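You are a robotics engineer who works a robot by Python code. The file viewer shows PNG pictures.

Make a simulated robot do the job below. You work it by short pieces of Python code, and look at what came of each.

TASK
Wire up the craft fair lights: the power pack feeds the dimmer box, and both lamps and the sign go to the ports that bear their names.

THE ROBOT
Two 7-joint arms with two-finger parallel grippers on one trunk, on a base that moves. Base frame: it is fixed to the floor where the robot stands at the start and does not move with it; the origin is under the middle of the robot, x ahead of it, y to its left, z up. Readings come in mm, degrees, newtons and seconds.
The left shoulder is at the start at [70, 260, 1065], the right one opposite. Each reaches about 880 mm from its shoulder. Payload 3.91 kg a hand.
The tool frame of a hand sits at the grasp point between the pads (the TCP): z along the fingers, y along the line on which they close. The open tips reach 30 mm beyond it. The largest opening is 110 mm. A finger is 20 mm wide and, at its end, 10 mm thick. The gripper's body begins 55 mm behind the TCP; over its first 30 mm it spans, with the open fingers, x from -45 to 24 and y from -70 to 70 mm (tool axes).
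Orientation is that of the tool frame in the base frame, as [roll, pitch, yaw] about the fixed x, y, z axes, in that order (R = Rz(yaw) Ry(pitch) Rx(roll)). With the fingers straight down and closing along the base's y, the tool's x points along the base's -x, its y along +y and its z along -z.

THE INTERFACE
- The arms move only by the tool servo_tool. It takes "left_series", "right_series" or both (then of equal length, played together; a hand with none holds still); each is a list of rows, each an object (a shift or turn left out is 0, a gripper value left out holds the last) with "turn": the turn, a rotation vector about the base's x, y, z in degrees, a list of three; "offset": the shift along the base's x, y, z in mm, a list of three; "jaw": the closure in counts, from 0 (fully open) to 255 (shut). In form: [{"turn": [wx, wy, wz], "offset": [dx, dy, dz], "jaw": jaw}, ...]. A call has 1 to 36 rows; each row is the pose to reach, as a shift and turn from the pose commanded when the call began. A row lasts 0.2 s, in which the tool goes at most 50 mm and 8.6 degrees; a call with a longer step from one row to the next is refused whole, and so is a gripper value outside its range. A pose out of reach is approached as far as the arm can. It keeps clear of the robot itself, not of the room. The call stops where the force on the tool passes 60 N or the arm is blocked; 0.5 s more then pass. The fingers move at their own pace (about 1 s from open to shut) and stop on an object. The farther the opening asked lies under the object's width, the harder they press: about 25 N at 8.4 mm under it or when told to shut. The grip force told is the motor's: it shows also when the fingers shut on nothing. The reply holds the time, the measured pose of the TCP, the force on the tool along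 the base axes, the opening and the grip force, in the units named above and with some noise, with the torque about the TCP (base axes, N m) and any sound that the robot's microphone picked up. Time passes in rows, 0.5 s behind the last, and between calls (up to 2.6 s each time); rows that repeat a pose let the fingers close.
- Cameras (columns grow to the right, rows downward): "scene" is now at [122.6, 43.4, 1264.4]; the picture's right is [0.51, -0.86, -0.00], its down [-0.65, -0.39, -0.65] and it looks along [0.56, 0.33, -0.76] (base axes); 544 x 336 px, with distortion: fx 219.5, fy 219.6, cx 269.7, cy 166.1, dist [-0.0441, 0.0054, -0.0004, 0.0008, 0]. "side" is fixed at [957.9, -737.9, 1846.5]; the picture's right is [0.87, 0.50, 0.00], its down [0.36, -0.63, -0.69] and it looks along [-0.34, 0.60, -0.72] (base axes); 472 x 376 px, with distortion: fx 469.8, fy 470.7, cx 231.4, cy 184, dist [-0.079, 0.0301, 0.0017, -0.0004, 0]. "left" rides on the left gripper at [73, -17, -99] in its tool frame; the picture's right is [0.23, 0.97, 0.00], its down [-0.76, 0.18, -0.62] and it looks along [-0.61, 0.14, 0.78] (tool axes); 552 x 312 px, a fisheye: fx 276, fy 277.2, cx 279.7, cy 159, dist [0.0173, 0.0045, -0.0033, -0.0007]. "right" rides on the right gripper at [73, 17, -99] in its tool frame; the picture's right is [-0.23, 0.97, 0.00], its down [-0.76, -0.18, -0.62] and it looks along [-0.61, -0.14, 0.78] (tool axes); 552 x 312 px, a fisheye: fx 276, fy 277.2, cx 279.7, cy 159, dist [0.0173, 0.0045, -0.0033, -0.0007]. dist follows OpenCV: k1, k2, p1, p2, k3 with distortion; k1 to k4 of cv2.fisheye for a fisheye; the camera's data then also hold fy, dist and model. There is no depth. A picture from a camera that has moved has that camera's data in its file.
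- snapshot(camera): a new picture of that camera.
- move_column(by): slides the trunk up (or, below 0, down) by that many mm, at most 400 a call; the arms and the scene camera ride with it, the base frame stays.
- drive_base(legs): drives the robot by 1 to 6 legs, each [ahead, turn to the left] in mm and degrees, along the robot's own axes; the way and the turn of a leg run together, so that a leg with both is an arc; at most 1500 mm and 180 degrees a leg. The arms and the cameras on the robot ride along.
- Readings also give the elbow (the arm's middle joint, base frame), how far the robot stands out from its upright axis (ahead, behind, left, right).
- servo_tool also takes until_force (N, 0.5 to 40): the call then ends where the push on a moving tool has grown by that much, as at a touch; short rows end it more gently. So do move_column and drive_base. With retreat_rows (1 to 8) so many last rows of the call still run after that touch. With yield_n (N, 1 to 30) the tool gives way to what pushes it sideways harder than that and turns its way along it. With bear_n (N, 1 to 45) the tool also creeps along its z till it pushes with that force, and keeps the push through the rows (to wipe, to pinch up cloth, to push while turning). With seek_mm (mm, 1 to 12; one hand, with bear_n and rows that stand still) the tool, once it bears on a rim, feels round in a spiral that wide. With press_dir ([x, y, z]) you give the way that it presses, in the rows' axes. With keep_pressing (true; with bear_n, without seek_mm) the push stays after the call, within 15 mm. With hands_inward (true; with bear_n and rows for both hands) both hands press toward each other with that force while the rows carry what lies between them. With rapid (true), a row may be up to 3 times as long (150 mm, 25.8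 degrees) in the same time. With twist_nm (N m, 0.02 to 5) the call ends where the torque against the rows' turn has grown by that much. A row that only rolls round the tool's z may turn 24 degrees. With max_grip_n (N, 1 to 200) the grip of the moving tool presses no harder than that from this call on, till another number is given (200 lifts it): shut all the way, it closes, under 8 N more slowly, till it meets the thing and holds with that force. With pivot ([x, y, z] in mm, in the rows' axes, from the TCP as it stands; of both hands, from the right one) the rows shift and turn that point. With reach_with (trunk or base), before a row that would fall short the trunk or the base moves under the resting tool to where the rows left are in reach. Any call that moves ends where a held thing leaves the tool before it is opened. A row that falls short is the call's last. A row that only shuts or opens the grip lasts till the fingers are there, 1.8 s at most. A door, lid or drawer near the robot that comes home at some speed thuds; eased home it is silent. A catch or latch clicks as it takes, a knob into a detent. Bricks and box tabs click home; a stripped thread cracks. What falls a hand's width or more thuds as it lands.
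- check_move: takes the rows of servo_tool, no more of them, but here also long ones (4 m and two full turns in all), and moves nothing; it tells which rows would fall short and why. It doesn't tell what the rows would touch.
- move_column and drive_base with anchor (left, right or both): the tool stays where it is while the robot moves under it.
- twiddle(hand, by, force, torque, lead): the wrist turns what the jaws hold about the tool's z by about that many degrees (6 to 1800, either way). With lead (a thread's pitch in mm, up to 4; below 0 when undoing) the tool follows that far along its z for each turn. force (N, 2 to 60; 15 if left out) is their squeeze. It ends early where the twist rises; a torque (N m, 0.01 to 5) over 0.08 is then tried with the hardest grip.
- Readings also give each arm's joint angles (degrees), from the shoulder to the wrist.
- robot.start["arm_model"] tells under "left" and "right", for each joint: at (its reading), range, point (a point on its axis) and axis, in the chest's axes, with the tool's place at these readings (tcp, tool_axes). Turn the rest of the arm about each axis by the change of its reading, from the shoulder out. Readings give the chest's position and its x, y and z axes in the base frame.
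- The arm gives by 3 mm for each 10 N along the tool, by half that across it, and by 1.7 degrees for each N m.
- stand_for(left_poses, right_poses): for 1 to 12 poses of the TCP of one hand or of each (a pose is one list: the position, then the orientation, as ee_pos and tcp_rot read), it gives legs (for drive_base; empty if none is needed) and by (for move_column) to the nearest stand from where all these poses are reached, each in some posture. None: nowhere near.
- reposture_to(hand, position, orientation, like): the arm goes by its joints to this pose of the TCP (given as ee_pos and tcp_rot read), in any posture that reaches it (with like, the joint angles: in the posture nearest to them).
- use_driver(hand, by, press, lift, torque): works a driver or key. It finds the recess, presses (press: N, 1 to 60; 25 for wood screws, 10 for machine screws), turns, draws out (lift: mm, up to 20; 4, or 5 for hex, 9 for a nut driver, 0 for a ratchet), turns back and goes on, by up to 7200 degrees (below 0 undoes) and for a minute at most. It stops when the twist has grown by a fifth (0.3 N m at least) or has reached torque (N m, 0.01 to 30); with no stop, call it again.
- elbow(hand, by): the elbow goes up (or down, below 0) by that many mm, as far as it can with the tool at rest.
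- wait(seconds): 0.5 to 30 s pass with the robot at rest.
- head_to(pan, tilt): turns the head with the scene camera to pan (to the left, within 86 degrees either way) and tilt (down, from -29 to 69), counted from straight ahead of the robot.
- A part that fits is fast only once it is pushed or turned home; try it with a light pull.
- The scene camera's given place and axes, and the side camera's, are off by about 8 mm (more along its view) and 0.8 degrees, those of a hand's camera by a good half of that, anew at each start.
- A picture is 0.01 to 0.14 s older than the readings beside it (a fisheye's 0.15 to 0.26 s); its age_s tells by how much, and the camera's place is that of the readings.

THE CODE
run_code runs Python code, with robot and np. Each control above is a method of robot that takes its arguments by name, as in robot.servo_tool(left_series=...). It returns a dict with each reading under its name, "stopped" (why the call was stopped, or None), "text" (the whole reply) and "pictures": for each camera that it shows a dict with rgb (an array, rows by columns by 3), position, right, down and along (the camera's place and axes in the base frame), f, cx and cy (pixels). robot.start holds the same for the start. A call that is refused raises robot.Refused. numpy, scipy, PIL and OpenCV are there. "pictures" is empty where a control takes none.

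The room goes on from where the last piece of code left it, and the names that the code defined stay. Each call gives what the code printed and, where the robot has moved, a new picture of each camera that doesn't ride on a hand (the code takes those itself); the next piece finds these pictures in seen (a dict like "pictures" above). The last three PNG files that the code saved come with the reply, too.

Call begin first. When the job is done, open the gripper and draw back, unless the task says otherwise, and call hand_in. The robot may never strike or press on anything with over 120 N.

Request:
begin()

```text
The code runs in /workdir/runs/start0.
time: 0.0
left_ee_pos: [455.2, 400.1, 947.4]
left_tcp_rot: [-180.0, 0.0, -179.9]
left_force: [-0.1, 0.2, 0.5]
left_ft_torque: [-0.02, -0.01, 0.04]
left_opening: 110.1
left_finger_force: 0.0
left_joint angles: [132.5, 53.2, -122.3, 113.3, -83.6, 23.4, 144.2]
left_elbow: [264.0, 548.0, 1222.8]
right_ee_pos: [442.1, -393.3, 1054.4]
right_tcp_rot: [179.9, 0.0, 180.0]
right_force: [-0.4, 0.3, 1.3]
right_ft_torque: [-0.01, 0.0, -0.03]
right_opening: 110.1
right_finger_force: 0.0
right_joint angles: [-23.0, 139.5, 34.9, 109.5, -73.4, 41.9, 141.2]
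right_elbow: [209.4, -489.0, 1331.9]
trunk travel left (down, up): [-575.0, 365.0]
robot x, y, heading: [-1.0, 1.1, -0.1]
stands out: [508.0, 284.0, 628.0, 576.0]
chest position: [1.0, 0.2, 1065.1]
chest axes: [[1.0, 0.0, -0.0001], [0.0, 1.0, 0.0], [0.0001, 0.0, 1.0]]
head pan, tilt: [30.9, 49.4]
at 0 s; pictures: scene, side
```

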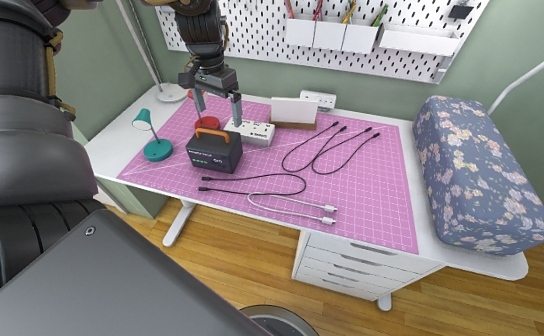

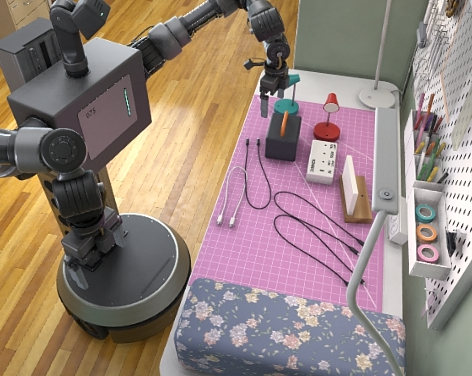

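```python
import cv2, json
from PIL import Image
def save(pic, name, scale=2, crop=None):
    a = pic['rgb'] if isinstance(pic, dict) else pic
    if crop: a = a[crop[1]:crop[3], crop[0]:crop[2]]
    a = cv2.resize(np.ascontiguousarray(a), None, fx=scale, fy=scale, interpolation=cv2.INTER_CUBIC)
    Image.fromarray(a).save(name)
print(robot.start.keys())
print({k:(v if k!='rgb' else v.shape) for k,v in robot.start['pictures']['scene'].items()})
print(robot.start['arm_model'])
save(robot.start['pictures']['scene'],'a.png',4,(100,70,440,260))
save(robot.start['pictures']['side'],'b.png',4,(200,60,420,310))
r=robot.snapshot(camera='left')
print(r.keys()); print({k:(v if k!='rgb' else v.shape) for k,v in r['pictures']['left'].items()})
save(r['pictures']['left'],'c.png',2.5)
```

```text
dict_keys(['stopped', 'text', 'time', 'left_ee_pos', 'left_tcp_rot', 'left_force', 'left_ft_torque', 'left_opening', 'left_finger_force', 'left_joint angles', 'left_elbow', 'right_ee_pos', 'right_tcp_rot', 'right_force', 'right_ft_torque', 'right_opening', 'right_finger_force', 'right_joint angles', 'right_elbow', 'trunk travel left (down, up)', 'robot x, y, heading', 'stands out', 'chest position', 'chest axes', 'head pan, tilt', 'pictures', 'arm_model'])
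{'position': array([ 122.6,   43.4, 1264.4]), 'right': array([ 5.142e-01, -8.577e-01, -1.000e-04]), 'down': array([-0.6509, -0.3902, -0.6512]), 'along': array([ 0.5585,  0.3349, -0.7589]), 'f': 219.5, 'cx': 269.7, 'cy': 166.1, 'fy': 219.6, 'dist': array([-0.0441,  0.0054, -0.0004,  0.0008,  0.    ]), 'model': 'radial', 'age_s': 0.026, 'rgb': (336, 544, 3)}
{'left': {'at': [132.51, 53.24, -122.33, 113.25, -83.65, 23.38, 144.24], 'range': [[-66.0, 170.0], [-23.0, 147.0], [-147.0, 147.0], [2.0, 144.0], [-84.0, 84.0], [-115.0, 115.0], [-172.0, 172.0]], 'point': [[69.8, 187.8, 0.1], [69.8, 260.1, 0.1], [119.9, 351.1, 46.0], [263.4, 547.6, 155.1], [429.6, 383.0, 143.9], [454.5, 401.0, 72.7], [454.5, 401.0, 17.7]], 'axis': [[0.0, -1.0, 0.0], [-0.6758, 0.0, 0.7371], [-0.4411, -0.8012, -0.4044], [0.2553, 0.32, -0.9124], [-0.7449, -0.5365, -0.3966], [-0.5844, 0.8115, -0.0001], [0.0001, 0.0002, 1.0]], 'slides': [False, False, False, False, False, False, False], 'tcp': [454.5, 400.9, -117.3], 'tool_axes': [[-1.0, 0.0, 0.0001], [0.0, 1.0, -0.0002], [-0.0001, -0.0002, -1.0]]}, 'right': {'at': [-22.96, 139.5, 34.92, 109.55, -73.37, 41.86, 141.24], 'range': [[-66.0, 170.0], [-23.0, 147.0], [-147.0, 147.0], [2.0, 144.0], [-84.0, 84.0], [-115.0, 115.0], [-172.0, 172.0]], 'point': [[69.8, -187.8, 0.1], [69.8, -260.2, 0.1], [103.5, -333.9, 79.6], [210.0, -492.5, 265.7], [401.8, -361.3, 237.0], [442.1, -393.7, 179.2], [442.1, -393.7, 124.2]], 'axis': [[0.0, -1.0, 0.0], [-0.9208, 0.0, 0.39], [0.2965, -0.6495, 0.7001], [-0.3194, 0.6235, 0.7137], [0.5806, -0.4665, 0.6673], [0.6263, 0.7796, 0.0001], [0.0001, 0.0001, -1.0]], 'slides': [False, False, False, False, False, False, False], 'tcp': [442.1, -393.7, -10.8], 'tool_axes': [[-1.0, 0.0002, -0.0001], [0.0002, 1.0, 0.0001], [0.0001, 0.0001, -1.0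]]}}
dict_keys(['stopped', 'text', 'taken', 'pictures'])
{'position': array([ 381.7,  385.1, 1047.2]), 'right': array([-0.2279,  0.9736, -0.    ]), 'down': array([0.7612, 0.1782, 0.6235]), 'along': array([ 0.6071,  0.1421, -0.7818]), 'f': 276.0, 'cx': 279.7, 'cy': 159.0, 'fy': 277.2, 'dist': array([ 0.0173,  0.0045, -0.0033, -0.0007]), 'model': 'fisheye', 'age_s': 0.207, 'rgb': (312, 552, 3)}
at 0 s; pictures: a.png, b.png, c.png
```

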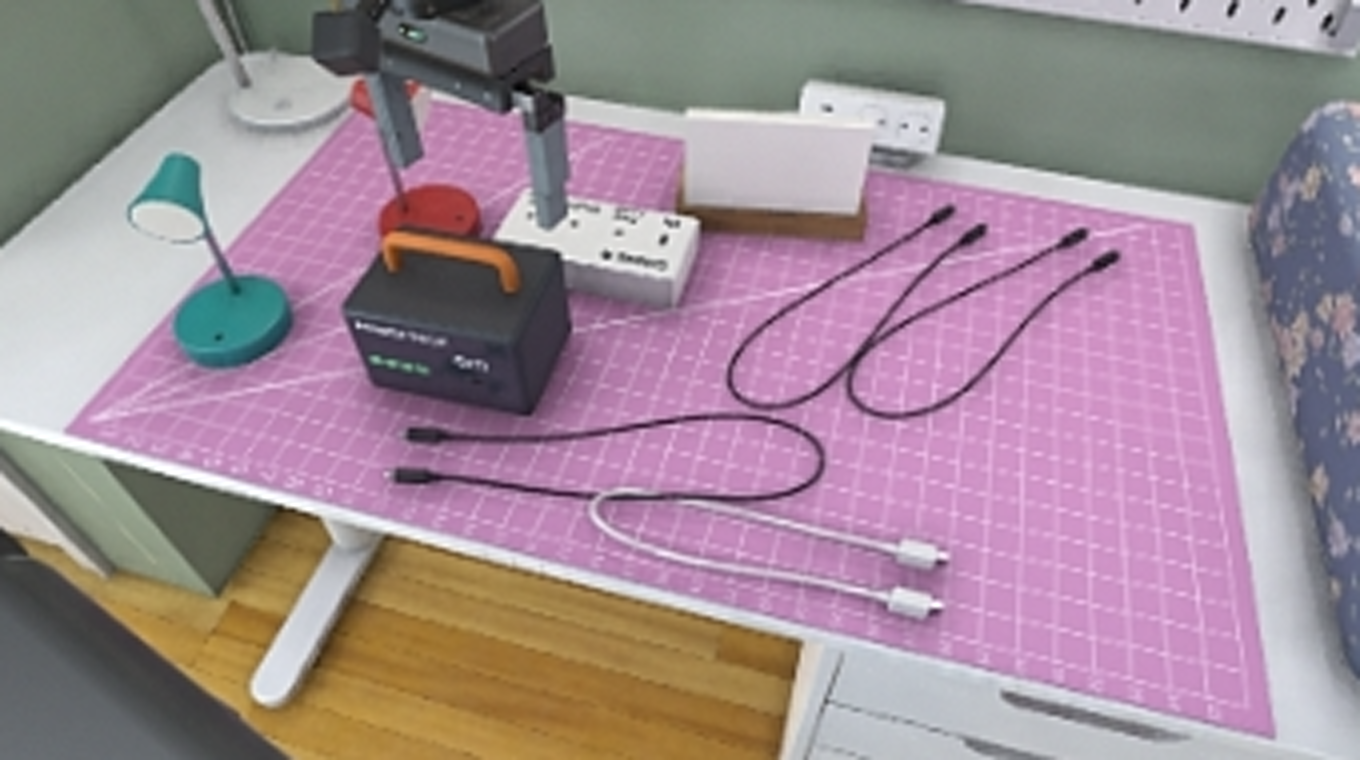

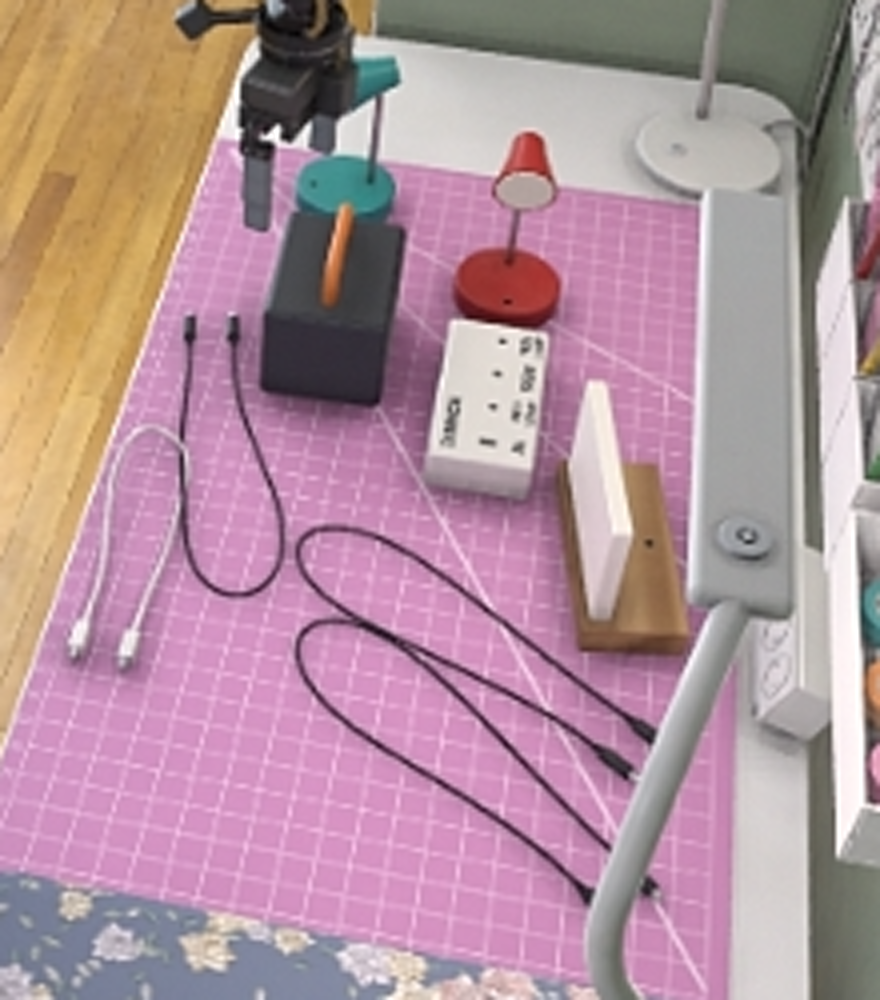

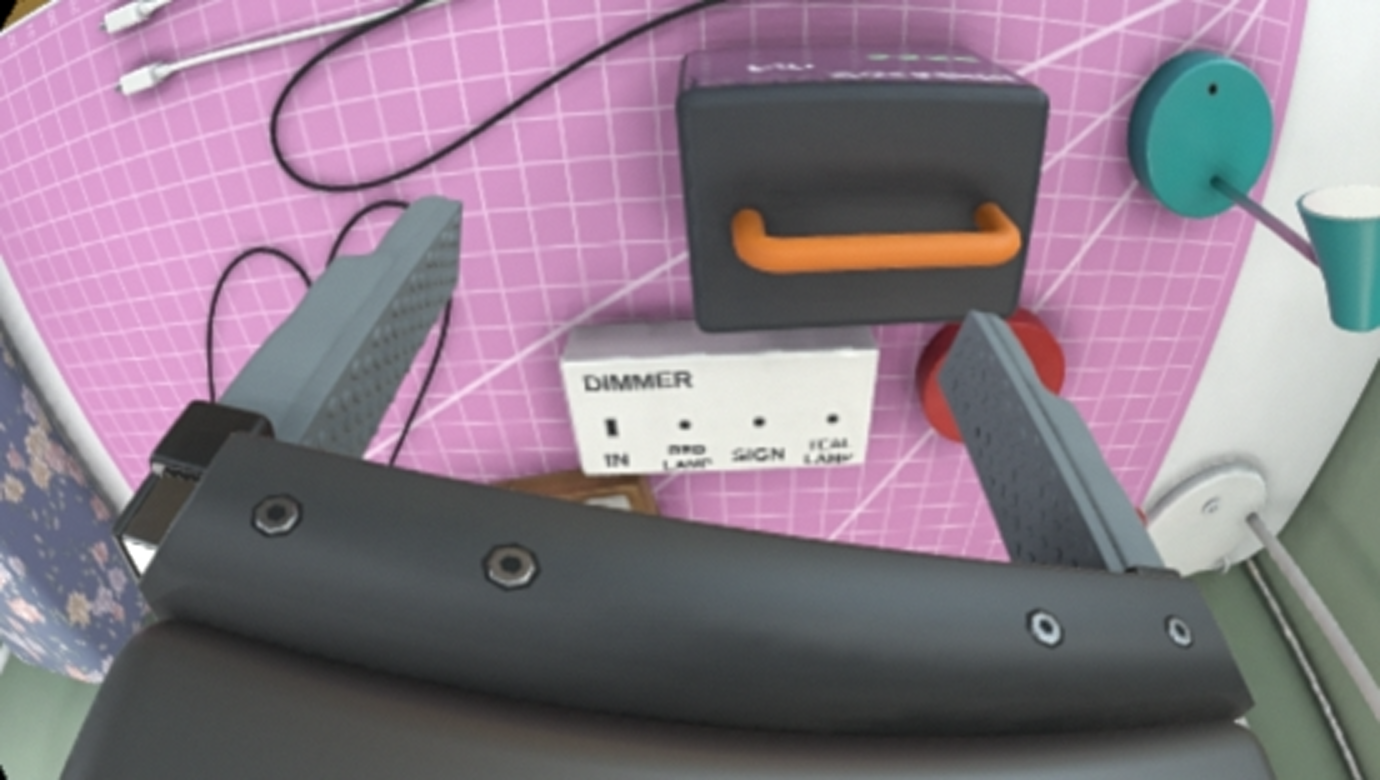

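```python
from scipy.spatial.transform import Rotation as Rot
from scipy.optimize import least_squares
np.set_printoptions(precision=1, suppress=True, linewidth=150)
def camR(p): 
    M=np.array([p['right'],p['down'],p['along']],float)
    u,s,vt=np.linalg.svd(M); return u@vt
def K(p): return np.array([[p['f'],0,p['cx']],[0,p.get('fy',p['f']),p['cy']],[0,0,1.]])
def ray(p,uv):
    uv=np.array(uv,float).reshape(-1,1,2)
    if p['model']=='fisheye': n=cv2.fisheye.undistortPoints(uv,K(p),np.array(p['dist'],float))
    else: n=cv2.undistortPoints(uv,K(p),np.array(p['dist'],float))
    n=n.reshape(-1,2); d=np.c_[n,np.ones(len(n))]@camR(p)
    d/=np.linalg.norm(d,axis=1)[:,None]
    return d[0] if len(d)==1 else d
def proj(p,X):
    X=np.array(X,float).reshape(-1,3); c=(X-p['position'])@camR(p).T
    if p['model']=='fisheye':
        r=np.hypot(c[:,0],c[:,1]); th=np.arctan2(r,c[:,2]); k=p['dist']
        td=th*(1+k[0]*th**2+k[1]*th**4+k[2]*th**6+k[3]*th**8)
        uv=np.c_[p['f']*td*c[:,0]/r+p['cx'],p['fy']*td*c[:,1]/r+p['cy']]
    else:
        uv=cv2.projectPoints(c,np.zeros(3),np.zeros(3),K(p),np.array(p['dist'],float))[0].reshape(-1,2)
    return uv[0] if len(uv)==1 else uv
def onz(p,uv,z):
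    d=ray(p,uv); o=np.array(p['position'])
    if d.ndim==1: return o+d*(z-o[2])/d[2]
    return o+d*((z-o[2])/d[:,2])[:,None]
def tri(obs):
    A=np.zeros((3,3));b=np.zeros(3)
    for p,uv in obs:
        d=ray(p,uv);M=np.eye(3)-np.outer(d,d);A+=M;b+=M@p['position']
    X=np.linalg.solve(A,b)
    return X,[float(np.round(np.linalg.norm(np.cross(X-p['position'],ray(p,uv))),1)) for p,uv in obs]
def un(uv,scale,off=(0,0)): return ((uv[0]+.5)/scale-.5+off[0],(uv[1]+.5)/scale-.5+off[1])
S0=robot.start['pictures']['scene'];D0=robot.start['pictures']['side'];L0=r['pictures']['left']
s=lambda *uv:(S0,un(uv,4,(100,70))); d=lambda *uv:(D0,un(uv,4,(200,60))); l=lambda *uv:(L0,un(uv,2.5))
print('IN',tri([s(664,239),d(488,441),l(612,427)]))
print('RED',tri([s(619,232),d(493,406),l(685,425)]))
print('SIGN',tri([s(574,224),d(497,374),l(759,422)]))
print('TEAL',tri([d(502,341),l(832,419)]))
print('teal lamp',tri([s(218,337),d(313,184),l(1212,89)]))
print('red lamp',tri([s(461,217),d(507,301)]))
print('w1',tri([s(918,553),d(128,648),l(143,77)]))
print('w2',tri([s(912,602),d(78,636),l(128,14)]))
print('b1',tri([s(425,435),d(234,328)]))
print('b2',tri([s(412,476),d(190,328)]))
print('b3',tri([s(940,215),d(643,728)]))
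print('b4',tri([s(973,236),d(615,763)]))
print('teal top',tri([s(180,160),d(395,72)]))
print('red top',tri([s(372,85),d(528,137)]))
print('sign top',tri([s(872,125),d(622,535)]),tri([s(686,113),d(596,383)]))
print('pack',tri([s(532,326),d(265,305),l(683,95)]))
print('mat corner',tri([s(68,432),d(220,143)]))
```

```text
IN (array([661.4, 392.2, 733.5]), [7.7, 5.4, 3.6])
RED (array([648.9, 434.7, 733.4]), [8.1, 5.4, 3.7])
SIGN (array([636.5, 477.2, 733. ]), [7.1, 4.0, 3.8])
TEAL (array([622.6, 523.6, 734.5]), [0.8, 0.8])
teal lamp (array([365.2, 667.2, 717.4]), [4.8, 2.6, 3.6])
red lamp (array([602.6, 586.9, 721.2]), [4.9, 4.9])
w1 (array([491.6,  68.1, 700.4]), [7.6, 7.2, 2.5])
w2 (array([451.9,  58.1, 701.2]), [8.4, 7.5, 2.9])
b1 (array([389.4, 449.6, 699.5]), [5.1, 5.1])
b2 (array([353.4, 431. , 698.6]), [4.6, 4.6])
b3 (array([871.4, 188.1, 706.4]), [7.4, 7.4])
b4 (array([863.1, 149.7, 702. ]), [8.0, 8.0])
teal top (array([426.1, 703. , 849.7]), [0.5, 0.5])
red top (array([581.1, 638.1, 863. ]), [6.7, 6.7])
sign top (array([808.3, 256.3, 822.7]), [6.8, 6.8]) (array([735. , 407.3, 823.2]), [4.7, 4.7])
pack (array([450.1, 384.8, 800.3]), [14.2, 4.6, 11.9])
mat corner (array([236.4, 717.8, 689.3]), [2.3, 2.3])
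at 0 s; pictures: none, as the robot has not moved
```

```python
def topdown(p,z,x0,x1,y0,y1,res=1.0,grid=100):
    xs=np.arange(x1,x0,-res); ys=np.arange(y1,y0,-res)
    X,Y=np.meshgrid(xs,ys,indexing='ij')
    P=np.c_[X.ravel(),Y.ravel(),np.full(X.size,z)]
    uv=proj(p,P).astype(np.float32)
    c=(P-p['position'])@camR(p).T
    uv[c[:,2]<0.3*np.linalg.norm(c,axis=1)]=-10
    uv=uv.reshape(X.shape+(2,))
    im=cv2.remap(p['rgb'],uv[...,0],uv[...,1],cv2.INTER_CUBIC)
    if grid:
        for x in np.arange(np.ceil(x0/grid)*grid,x1,grid):
            r_=int(round((x1-x)/res)); cv2.line(im,(0,r_),(12,r_),(255,255,0),1); cv2.putText(im,str(int(x)),(14,r_+4),0,0.45,(255,255,0),1)
            for y in np.arange(np.ceil(y0/grid)*grid,y1,grid):
                cv2.drawMarker(im,(int(round((y1-y)/res)),r_),(255,255,0),cv2.MARKER_CROSS,7,1)
        for y in np.arange(np.ceil(y0/grid)*grid,y1,grid):
            c_=int(round((y1-y)/res)); cv2.putText(im,str(int(y)),(c_-12,14),0,0.45,(255,255,0),1)
    return im
Image.fromarray(topdown(S0,697,150,1100,-350,900)).save('a.png')
Image.fromarray(topdown(D0,697,150,1100,-350,900)).save('b.png')

last=dict(robot.start)
def upd(r):
    global last
    if 'left_ee_pos' in r: last=dict(last,**r)
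    return r
def Rof(rpy): return Rot.from_euler('xyz',rpy,degrees=True).as_matrix()
def rpy(R): return [float(v) for v in Rot.from_matrix(R).as_euler('xyz',degrees=True)]
def pose(h): return np.array(last[h+'_ee_pos'],float),Rof(last[h+'_tcp_rot'])
def brief(h=None):
    for hh in ([h] if h else ['left','right']):
        print(hh,'pos',np.array(last[hh+'_ee_pos']),'rot',np.array(last[hh+'_tcp_rot']),'F',np.array(last[hh+'_force']),'T',last[hh+'_ft_torque'],'open',last[hh+'_opening'],'gf',last[hh+'_finger_force'],'\n   q',last[hh+'_joint angles'],'elb',last[hh+'_elbow'],'stopped',last['stopped'])
def mkrows(h,P=None,R=None,step=30,astep=6,jaw=None,hold=0,start=None):
    p0,R0=start if start else pose(h)
    dp=np.zeros(3) if P is None else np.array(P,float)-p0
    w=np.zeros(3) if R is None else Rot.from_matrix(R@R0.T).as_rotvec(degrees=True)
    n=max(1,int(np.ceil(max(np.linalg.norm(dp)/step,np.linalg.norm(w)/astep))))
    rows=[]
    for i in range(1,n+1+hold):
        t=min(i/n,1); row={'offset':[float(v) for v in dp*t],'turn':[float(v) for v in w*t]}
        if jaw is not None: row['jaw']=int(jaw)
        rows.append(row)
    return rows
print(robot.check_move(left_series=[{'offset':[0,-200,0]}])['text'])
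```

```text
left hand would fall short: row 1 (row 1: joint 5, 7 at its end (1 is at the shoulder); short by 36.0 mm and 0.0 degrees; the last pose is in reach with the trunk moved by -100.0 mm; with reach_with the robot looks for a place from which the rows are in reach)
at 0 s; pictures: scene, side, a.png, b.png
```

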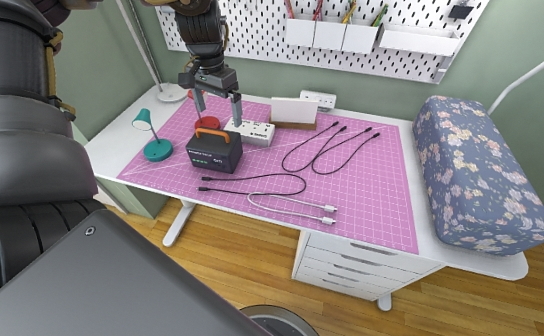

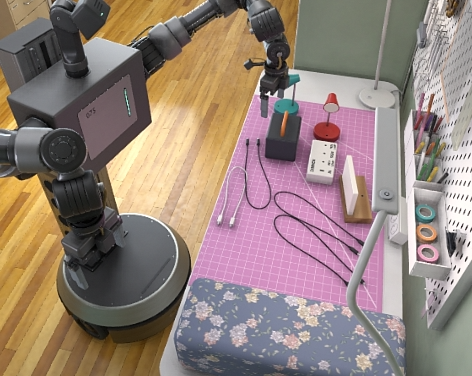

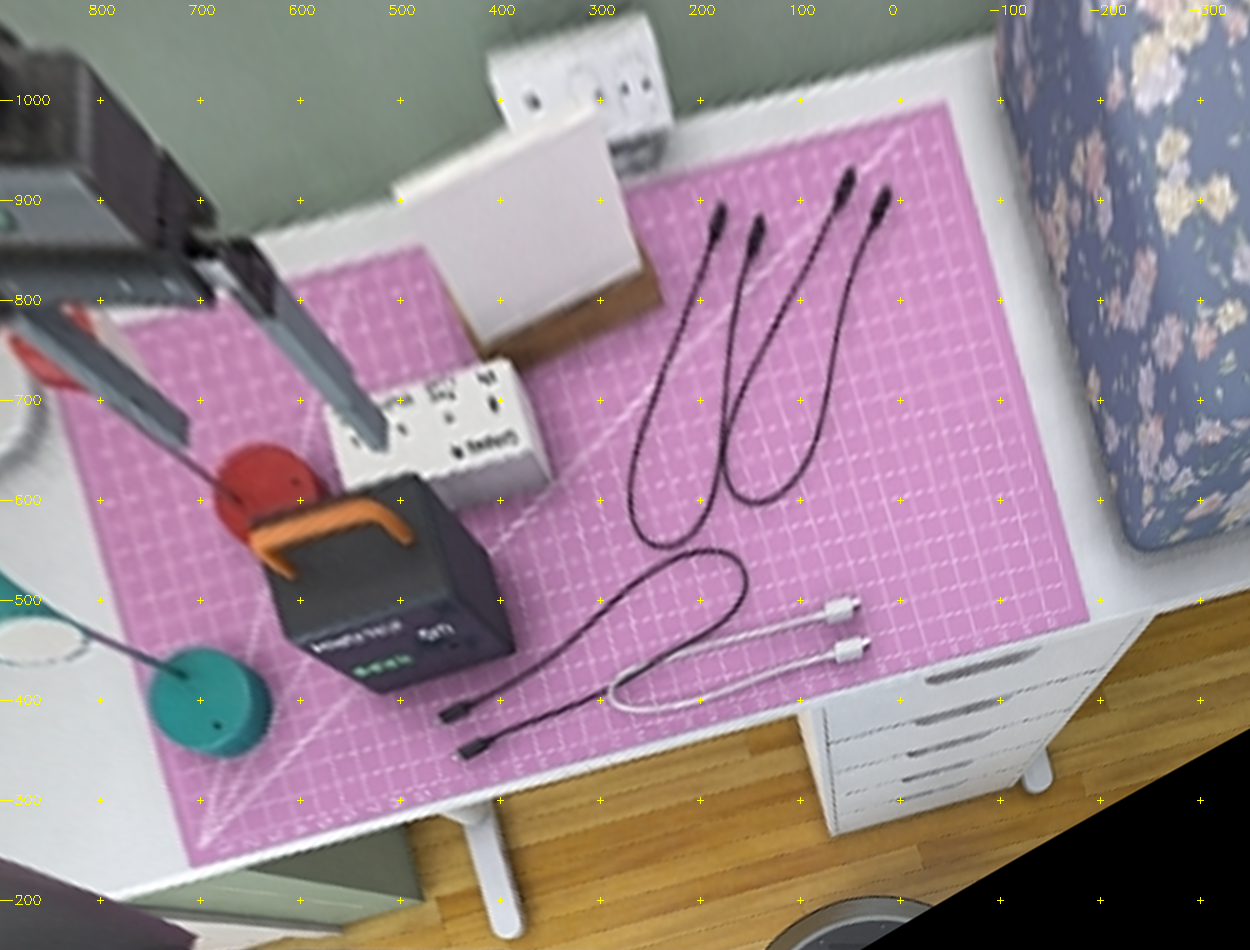

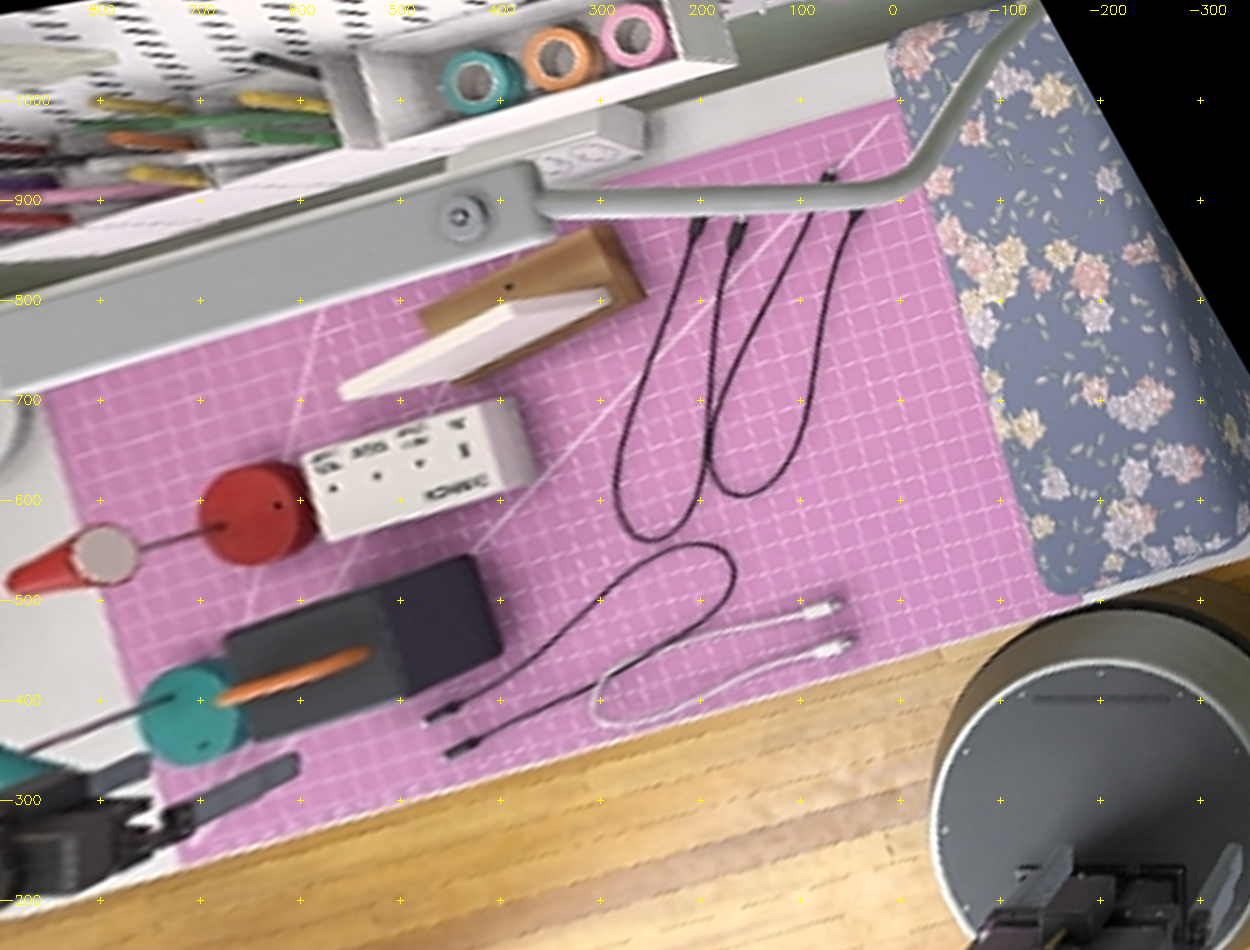

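```python
r=upd(robot.head_to(pan=5,tilt=18)); print(r['text']); 
S1=robot.snapshot(camera='scene')['pictures']['scene']
save(S1,'a.png',2.5)
save(D0,'b.png',2.5)
```

```text
time: 1.4
left_ee_pos: [455.2, 400.1, 947.4]
left_tcp_rot: [-180.0, 0.0, -179.9]
left_force: [0.1, -0.7, 0.5]
left_ft_torque: [0.02, 0.02, 0.04]
left_opening: 110.1
left_finger_force: 0.1
left_joint angles: [132.5, 53.2, -122.3, 113.3, -83.6, 23.4, 144.2]
left_elbow: [264.0, 548.0, 1222.8]
right_ee_pos: [442.1, -393.3, 1054.4]
right_tcp_rot: [179.9, 0.0, 180.0]
right_force: [0.4, 0.2, -1.0]
right_ft_torque: [0.01, 0.0, 0.01]
right_opening: 110.1
right_finger_force: 0.0
right_joint angles: [-23.0, 139.5, 34.9, 109.5, -73.4, 41.9, 141.2]
right_elbow: [209.4, -489.0, 1331.9]
trunk travel left (down, up): [-575.0, 365.0]
robot x, y, heading: [-1.0, 1.1, -0.1]
stands out: [508.0, 284.0, 628.0, 576.0]
chest position: [1.0, 0.2, 1065.1]
chest axes: [[1.0, 0.0, -0.0002], [0.0, 1.0, 0.0], [0.0002, 0.0, 1.0]]
head pan, tilt: [5.1, 18.1]
at 1 s; pictures: scene, side, a.png, b.png
```

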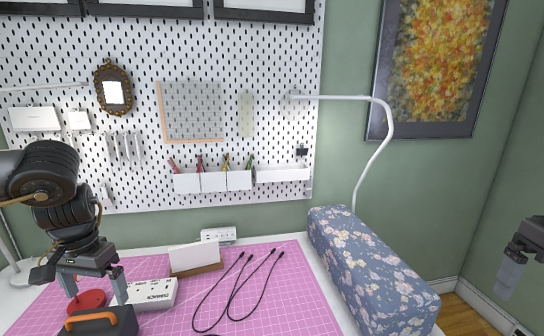

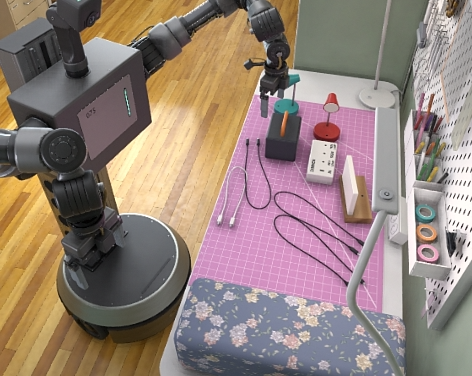

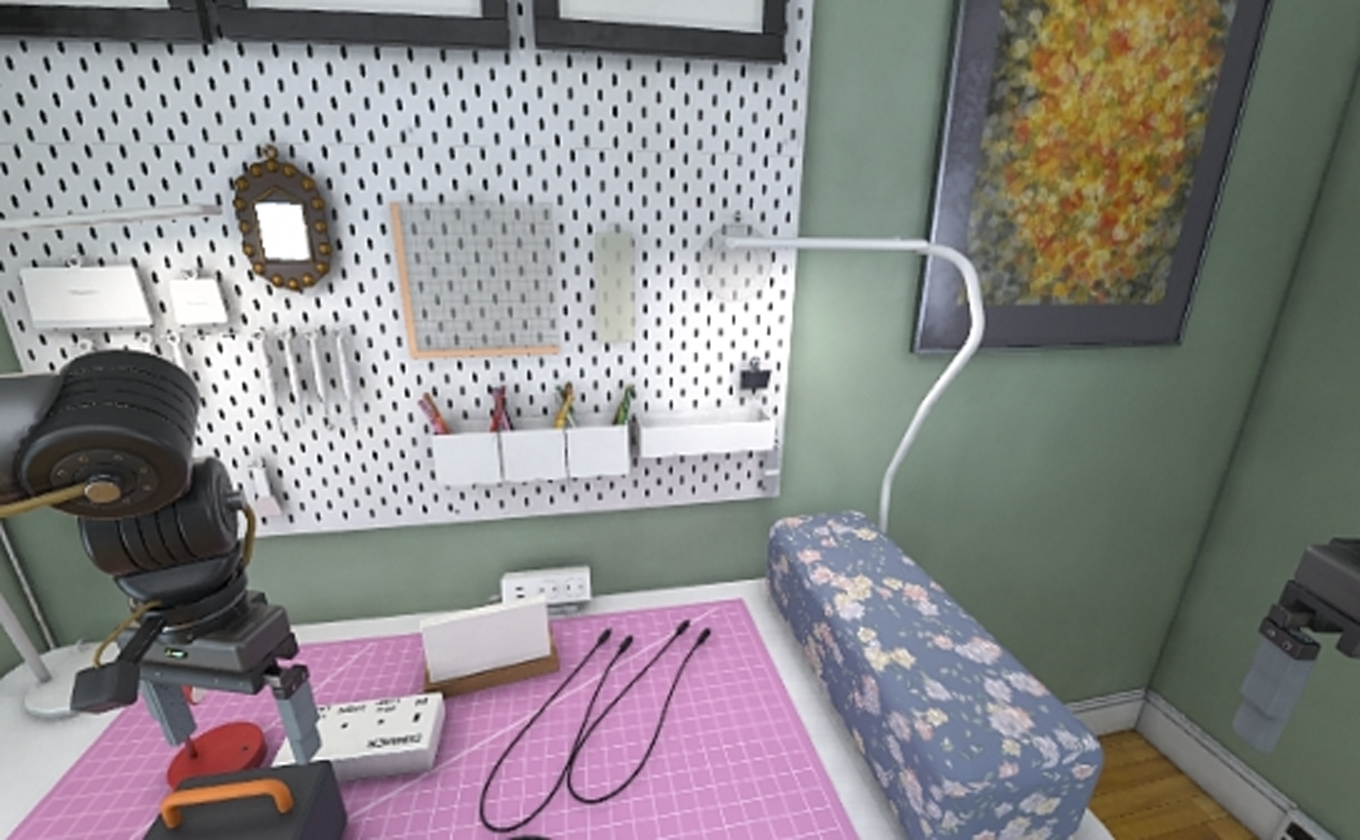

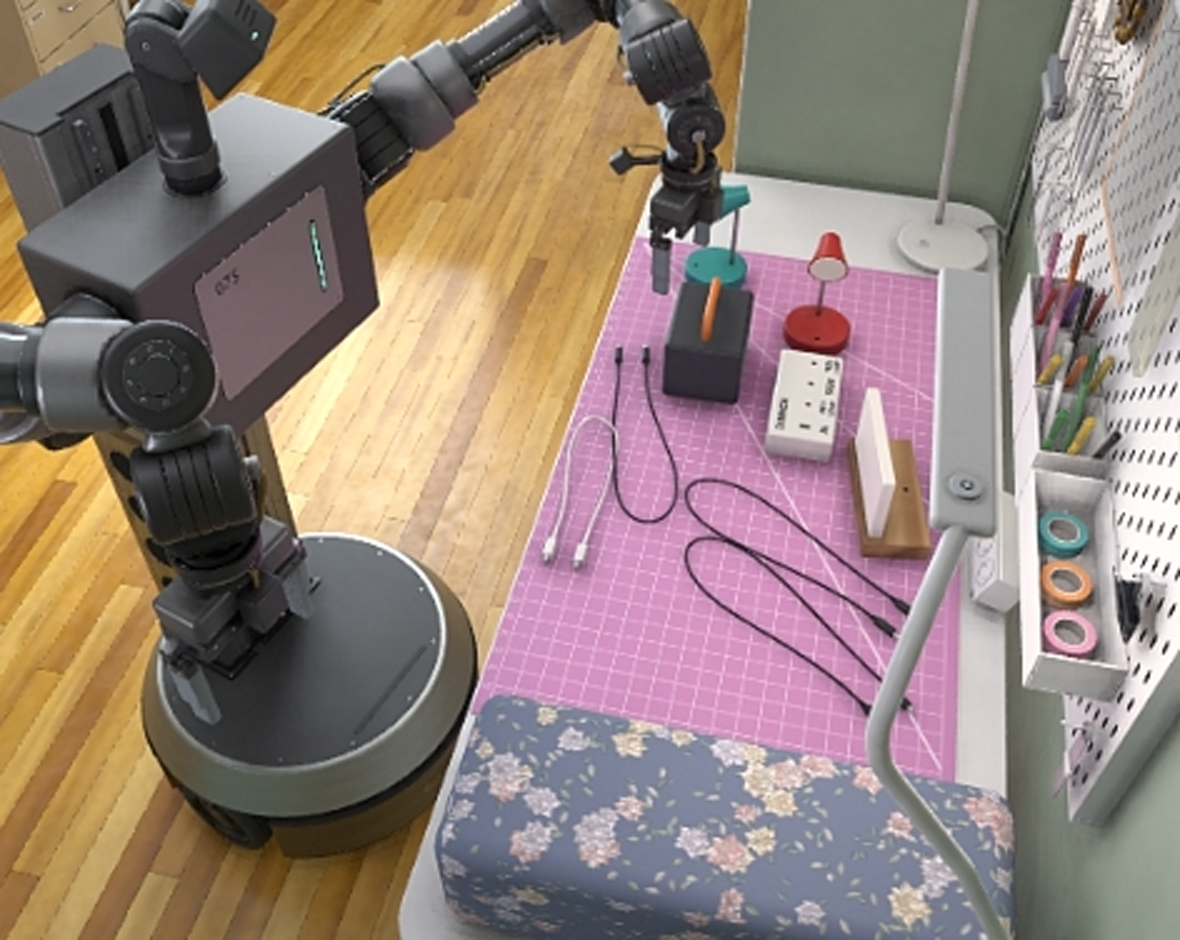

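```python
s1=lambda *uv:(S1,un(uv,2.5)); d1=lambda *uv:(D0,un(uv,2.5))
print('bar end',tri([s1(728,243),d1(942,270)]))
print('bar root',tri([s1(925,247),d1(958,532)]))
print('bin corner',tri([s1(775,421),d1(1028,652)]))
print('bin2',tri([s1(433,436),d1(1012,312)]))
print('cushion',tri([s1(1095,745),d1(470,830)]))
AM=robot.start['arm_model']
def fk(h,q,full=False):
    m=AM[h]; R=np.eye(3); t=np.zeros(3); pts=[];axs=[]
    for i in range(7):
        a=R@np.array(m['axis'][i]); a/=np.linalg.norm(a); p=R@np.array(m['point'][i])+t
        pts.append(p);axs.append(a)
        Ri=Rot.from_rotvec(a*np.radians(q[i]-m['at'][i])).as_matrix()
        R=Ri@R; t=Ri@(t-p)+p
    P=R@np.array(m['tcp'])+t; RT=R@np.array(m['tool_axes']).T
    return (P,RT,np.array(pts),np.array(axs)) if full else (P,RT)
def chest(): return np.array(last['chest position'],float),np.array(last['chest axes'],float).T
def ik(h,P,R,q0,ch=None,it=60):
    c,C=ch if ch else chest()
    Pl=C.T@(np.array(P,float)-c); Rl=C.T@R
    rg=np.array(AM[h]['range']); mid=rg.mean(1); half=(rg[:,1]-rg[:,0])/2
    q=np.array(q0,float)
    for k in range(it):
        p,Rt,pts,axs=fk(h,q,True)
        e=np.r_[(Pl-p)/300,Rot.from_matrix(Rl@Rt.T).as_rotvec()]
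        J=np.vstack([np.cross(axs,p-pts).T/300,axs.T])
        Ji=J.T@np.linalg.inv(J@J.T+1e-3*np.eye(6))
        u=(q-mid)/half
        g=-0.15*u**5 if k<it-8 else 0*u
        dq=Ji@e+(np.eye(7)-Ji@J)@g
        m_=np.abs(dq).max()
        if m_>0.4: dq*=0.4/m_
        q=np.clip(q+np.degrees(dq),rg[:,0],rg[:,1])
    p,Rt,pts,axs=fk(h,q,True)
    err=np.linalg.norm(Pl-p)+5*np.degrees(np.linalg.norm(Rot.from_matrix(Rl@Rt.T).as_rotvec()))
    marg=np.min(np.minimum(q-rg[:,0],rg[:,1]-q))
    return q,err,marg,pts@C.T+c
def iks(h,P,R,ch=None,n=14,seed=0):
    rg=np.array(AM[h]['range']); rs=np.random.RandomState(seed); out=[]
    for i in range(n):
        q0=last[h+'_joint angles'] if i==0 else rs.uniform(rg[:,0]*.8,rg[:,1]*.8)
        q,e,m,pts=ik(h,P,R,q0,ch)
        if e<2 and not any(np.abs(q-o[0]).max()<15 for o in out): out.append((q,m,pts))
    return sorted(out,key=lambda o:-o[1])
import time
t=time.time()
for o in iks('left',*pose('left')): print(o[0],round(o[1]),o[2][3],o[2][4])
print(time.time()-t)
for h in AM:
    print(h,fk(h,np.zeros(7),True)[2:],fk(h,np.zeros(7)))
```

```text
bar end (array([ 843.1,    8.7, 1313.5]), [4.0, 4.0])
bar root (array([ 927.9, -245.1, 1313. ]), [10.2, 10.2])
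bin corner (array([1005.8,  -74.3, 1036.6]), [5.0, 5.0])
bin2 (array([ 870.2,  419.1, 1025.4]), [18.5, 18.5])
cushion (array([ 608.4, -366.7,  832.5]), [19.0, 19.0])
[-33.7 135.5  31.7 115.1 -62.9  27.9 147.6] 11 [ 248.8  513.7 1284.8] [ 424.7  380.7 1206. ]
[ 134.4   52.4 -125.5  113.7  -81.3   23.9  144.9] 3 [ 262.5  544.9 1227.7] [ 429.6  382.  1208.3]
[133.2 -14.  122.3 115.7  54.   29.4 171. ] 1 [ 354.4  194.  1308.8] [ 417.7  394.1 1205. ]
0.9363362789154053
left (array([[  69.8,  187.8,    0.1],
       [  69.8,  260.1,    0.1],
       [  69.8,  260.1, -113.5],
       [ 100.8,  260.2, -378.3],
       [  69.8,  260.2, -610.4],
       [  69.8,  260.2, -688. ],
       [  69.8,  260.2, -743. ]]), array([[ 0., -1.,  0.],
       [ 1.,  0.,  0.],
       [-0., -0.,  1.],
       [ 0., -1., -0.],
       [ 1.,  0.,  0.],
       [ 0., -1., -0.],
       [-0., -0.,  1.]])) (array([  69.8,  260.1, -878. ]), array([[-1., -0.,  0.],
       [-0.,  1.,  0.],
       [-0.,  0., -1.]]))
right (array([[  69.8, -187.8,    0.1],
       [  69.8, -260.2,    0.1],
       [  69.8, -260.2, -113.4],
       [ 100.9, -260.1, -378.3],
       [  69.9, -260.2, -610.4],
       [  70. , -260.1, -688. ],
       [  70. , -260.1, -743. ]]), array([[ 0., -1.,  0.],
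       [-1.,  0., -0.],
       [ 0.,  0., -1.],
       [ 0., -1., -0.],
       [-1.,  0., -0.],
       [-0., -1., -0.],
       [ 0.,  0., -1.]])) (array([  69.9, -260.1, -878. ]), array([[-1., -0.,  0.],
       [-0.,  1.,  0.],
       [-0.,  0., -1.]]))
at 1 s; pictures: none, as the robot has not moved
```

```python
TH=np.radians(15.5); U=np.array([np.cos(TH),np.sin(TH),0]); V=np.array([-np.sin(TH),np.cos(TH),0]); Z=np.array([0,0,1.])
def uv_(P): P=np.array(P,float); return np.array([P@U,P@V,P[2]])
def W(u,v,z): return u*U+v*V+z*Z
for n,px,z in [('drawer foot',(292,279),0),('drawer top',(303,231),670),('foot tip',(166,246),20),('foot root',(188,207),30),('foot R',(385,310),20),('green corner',(154,218),0),('edge',(95,176),695),('edge',(440,264),695)]:
    print(n,uv_(onz(S0,px,z)))
r=upd(robot.head_to(pan=-45,tilt=25))
r=upd(robot.servo_tool(right_series=[{'jaw':235}]))
print(r['text']); print(r['pictures'].keys())
S2=robot.snapshot(camera='scene')['pictures']['scene']
save(S2,'a.png',5,(180,30,380,230))
R0=robot.snapshot(camera='right')['pictures']['right']; save(R0,'b.png',2.5)
save(robot.snapshot(camera='side')['pictures']['side'],'c.png',6,(30,140,170,310))
```

```text
drawer foot [445.5 -26.2   0. ]
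drawer top [411.2 -11.8 670. ]
foot tip [414.6 708.5  20. ]
foot root [676.4 705.9  30. ]
foot R [ 417.7 -493.6   20. ]
green corner [557. 895.   0.]
edge [400.4 697.6 695. ]
edge [ 400.5 -363.   695. ]
time: 4.3
left_ee_pos: [455.3, 400.1, 947.2]
left_tcp_rot: [-180.0, 0.0, -179.9]
left_force: [1.2, 1.1, 0.3]
left_mean force: [0.07, -0.01, -0.17]
left_ft_torque: [0.02, -0.01, -0.01]
left_opening: 110.1
left_finger_force: 0.1
left_joint angles: [132.5, 53.2, -122.3, 113.2, -83.6, 23.4, 144.2]
left_elbow: [264.0, 548.0, 1222.8]
right_ee_pos: [442.6, -393.3, 1053.9]
right_tcp_rot: [179.9, 0.0, 180.0]
right_force: [0.5, -0.3, -0.4]
right_mean force: [-0.06, 0.11, -0.04]
right_ft_torque: [0.0, -0.01, 0.02]
right_opening: 9.3
right_finger_force: 0.0
right_joint angles: [-23.1, 139.5, 34.9, 109.5, -73.3, 41.8, 141.2]
right_elbow: [211.3, -491.2, 1329.0]
right joints allow a turn about the tool's z of: [30.0, -310.0]
trunk travel left (down, up): [-575.0, 365.0]
robot x, y, heading: [-1.0, 1.1, -0.1]
stands out: [508.0, 284.0, 628.0, 576.0]
chest position: [1.0, 0.2, 1065.1]
chest axes: [[1.0, 0.0, -0.0001], [0.0, 1.0, 0.0], [0.0001, 0.0, 1.0]]
head pan, tilt: [-44.9, 25.1]
dict_keys([])
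at 4 s; pictures: scene, side, a.png, b.png, c.png
```

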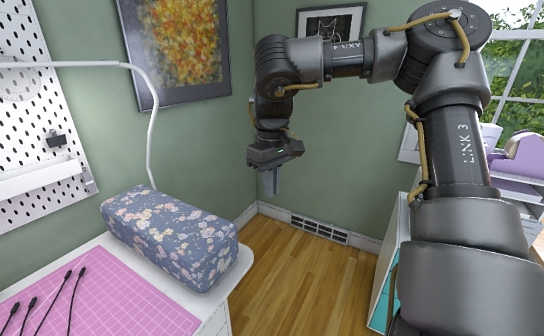

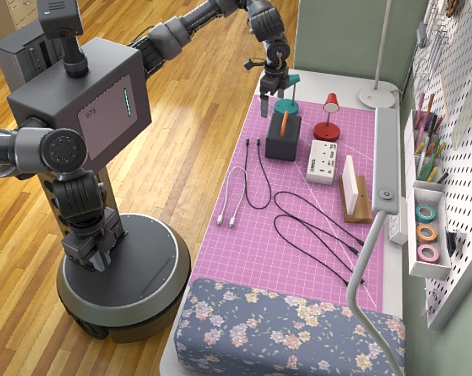

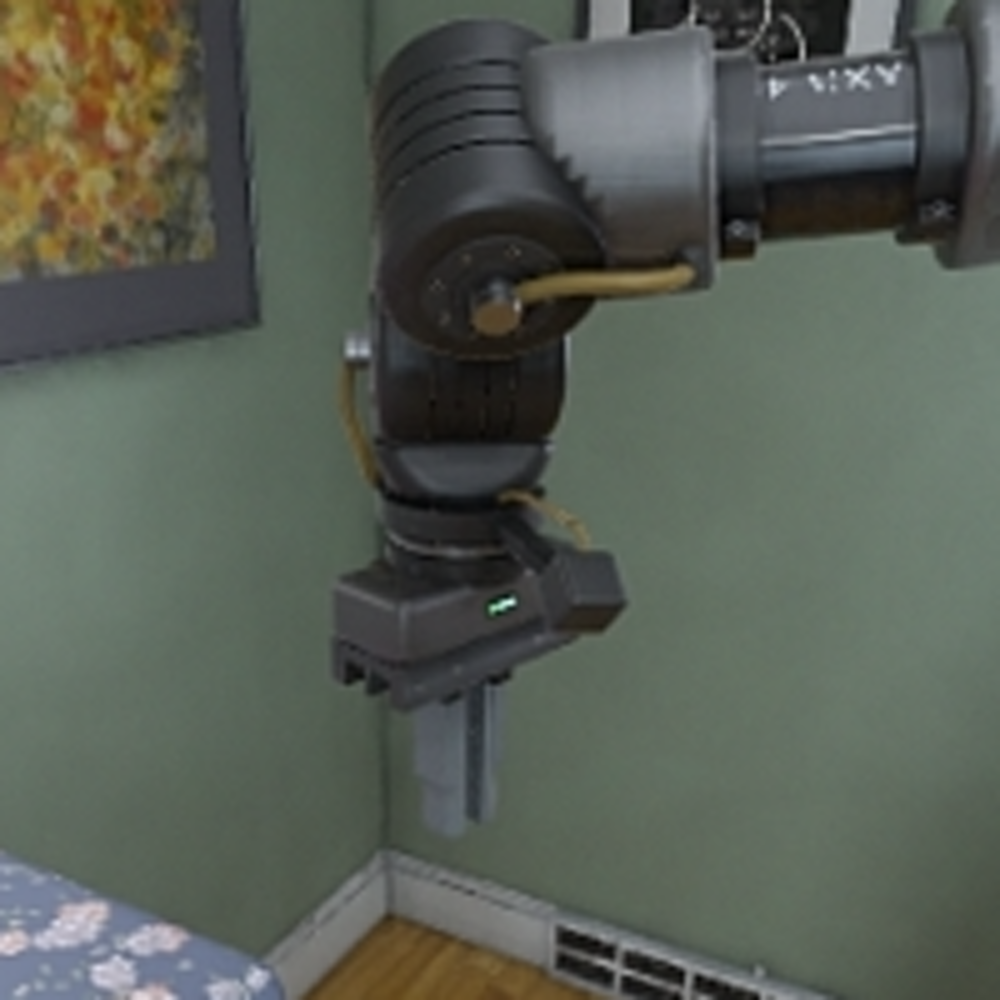

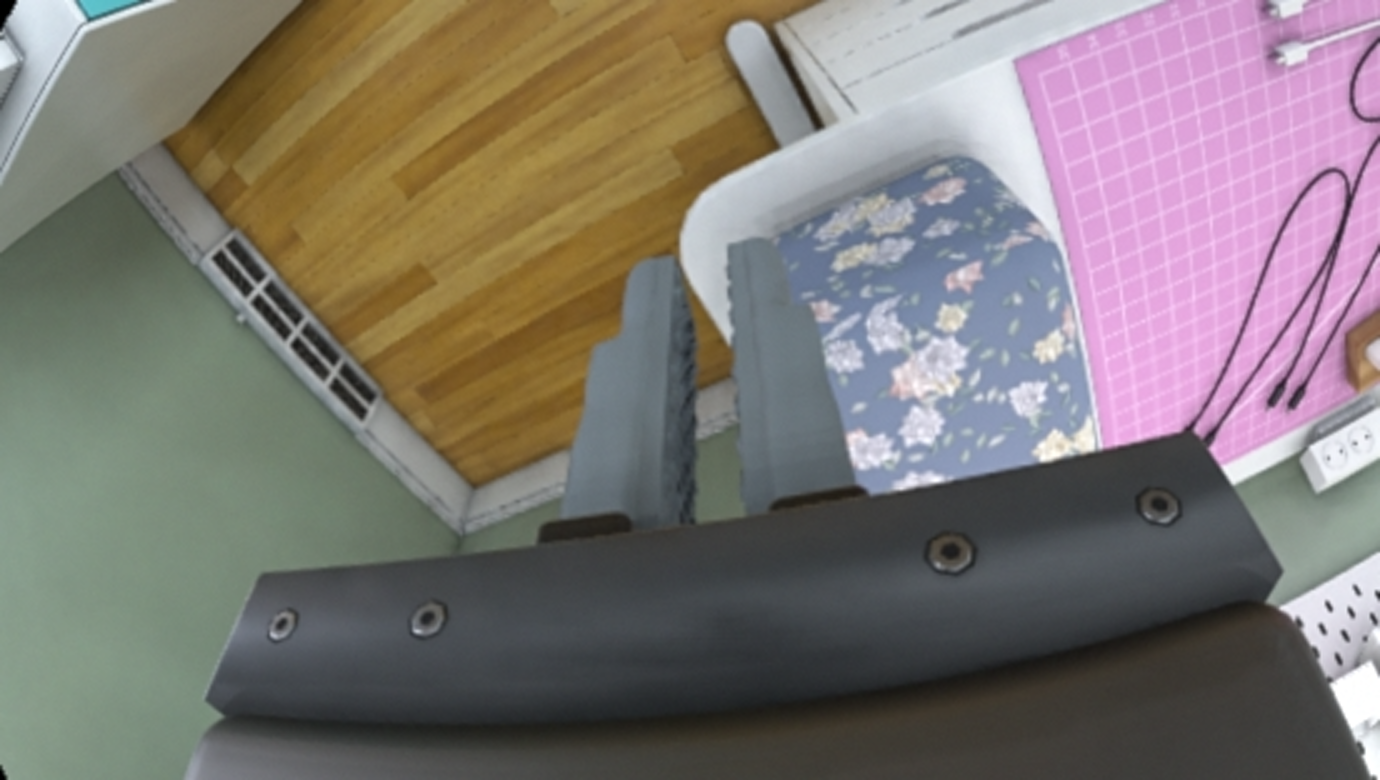

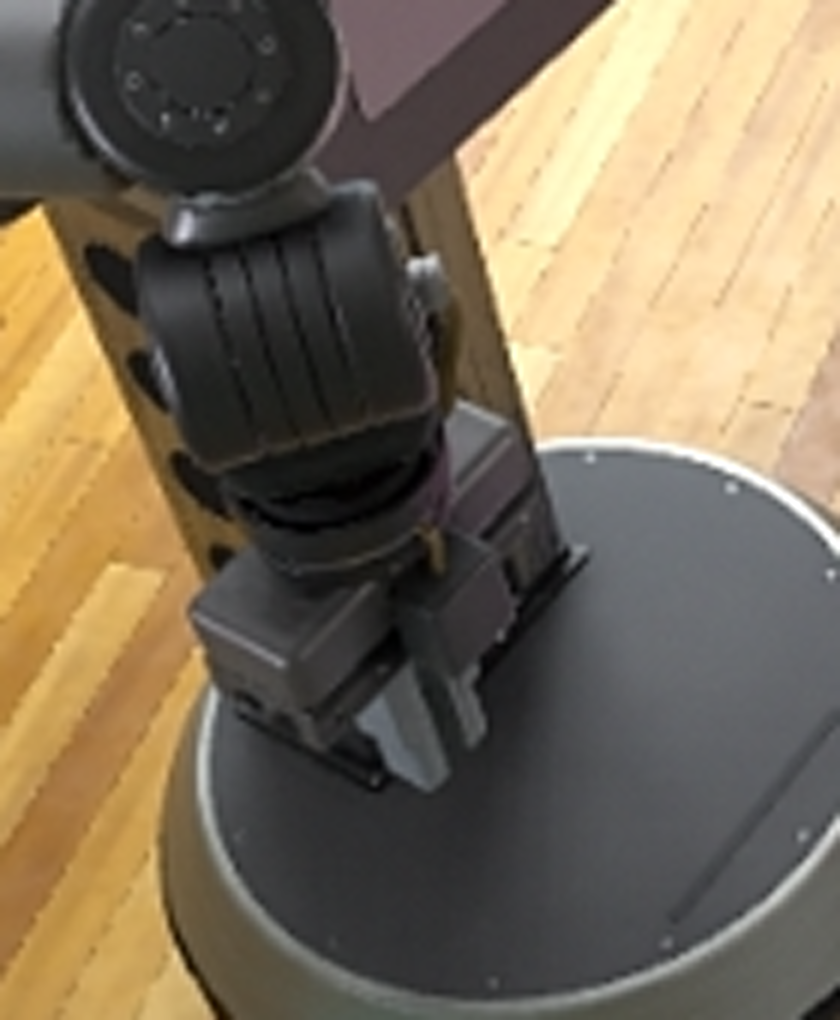

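```python
for n,px,z in [('wall front',un((740,172),2.5),695),('wall back',un((1000,212),2.5),695),('big lamp',un((942,240),2.5),715),('cabinet',un((100,45),2.5),0),('desk back',un((1010,800),2.5),695)]:
    print(n,uv_(onz(D0,px,z)))
r=upd(robot.head_to(pan=85,tilt=15))
S3=robot.snapshot(camera='scene')['pictures']['scene']; save(S3,'a.png',2)
r=upd(robot.head_to(pan=50,tilt=20))
S4=robot.snapshot(camera='scene')['pictures']['scene']; save(S4,'b.png',2)
```

```text
wall front [556.3 871.8 695. ]
wall back [1014.4  865.4  695. ]
big lamp [914.5 723.6 715. ]
cabinet [-1782.8  2256.9     0. ]
desk back [1028.1 -270.6  695. ]
at 8 s; pictures: scene, side, a.png, b.png
```

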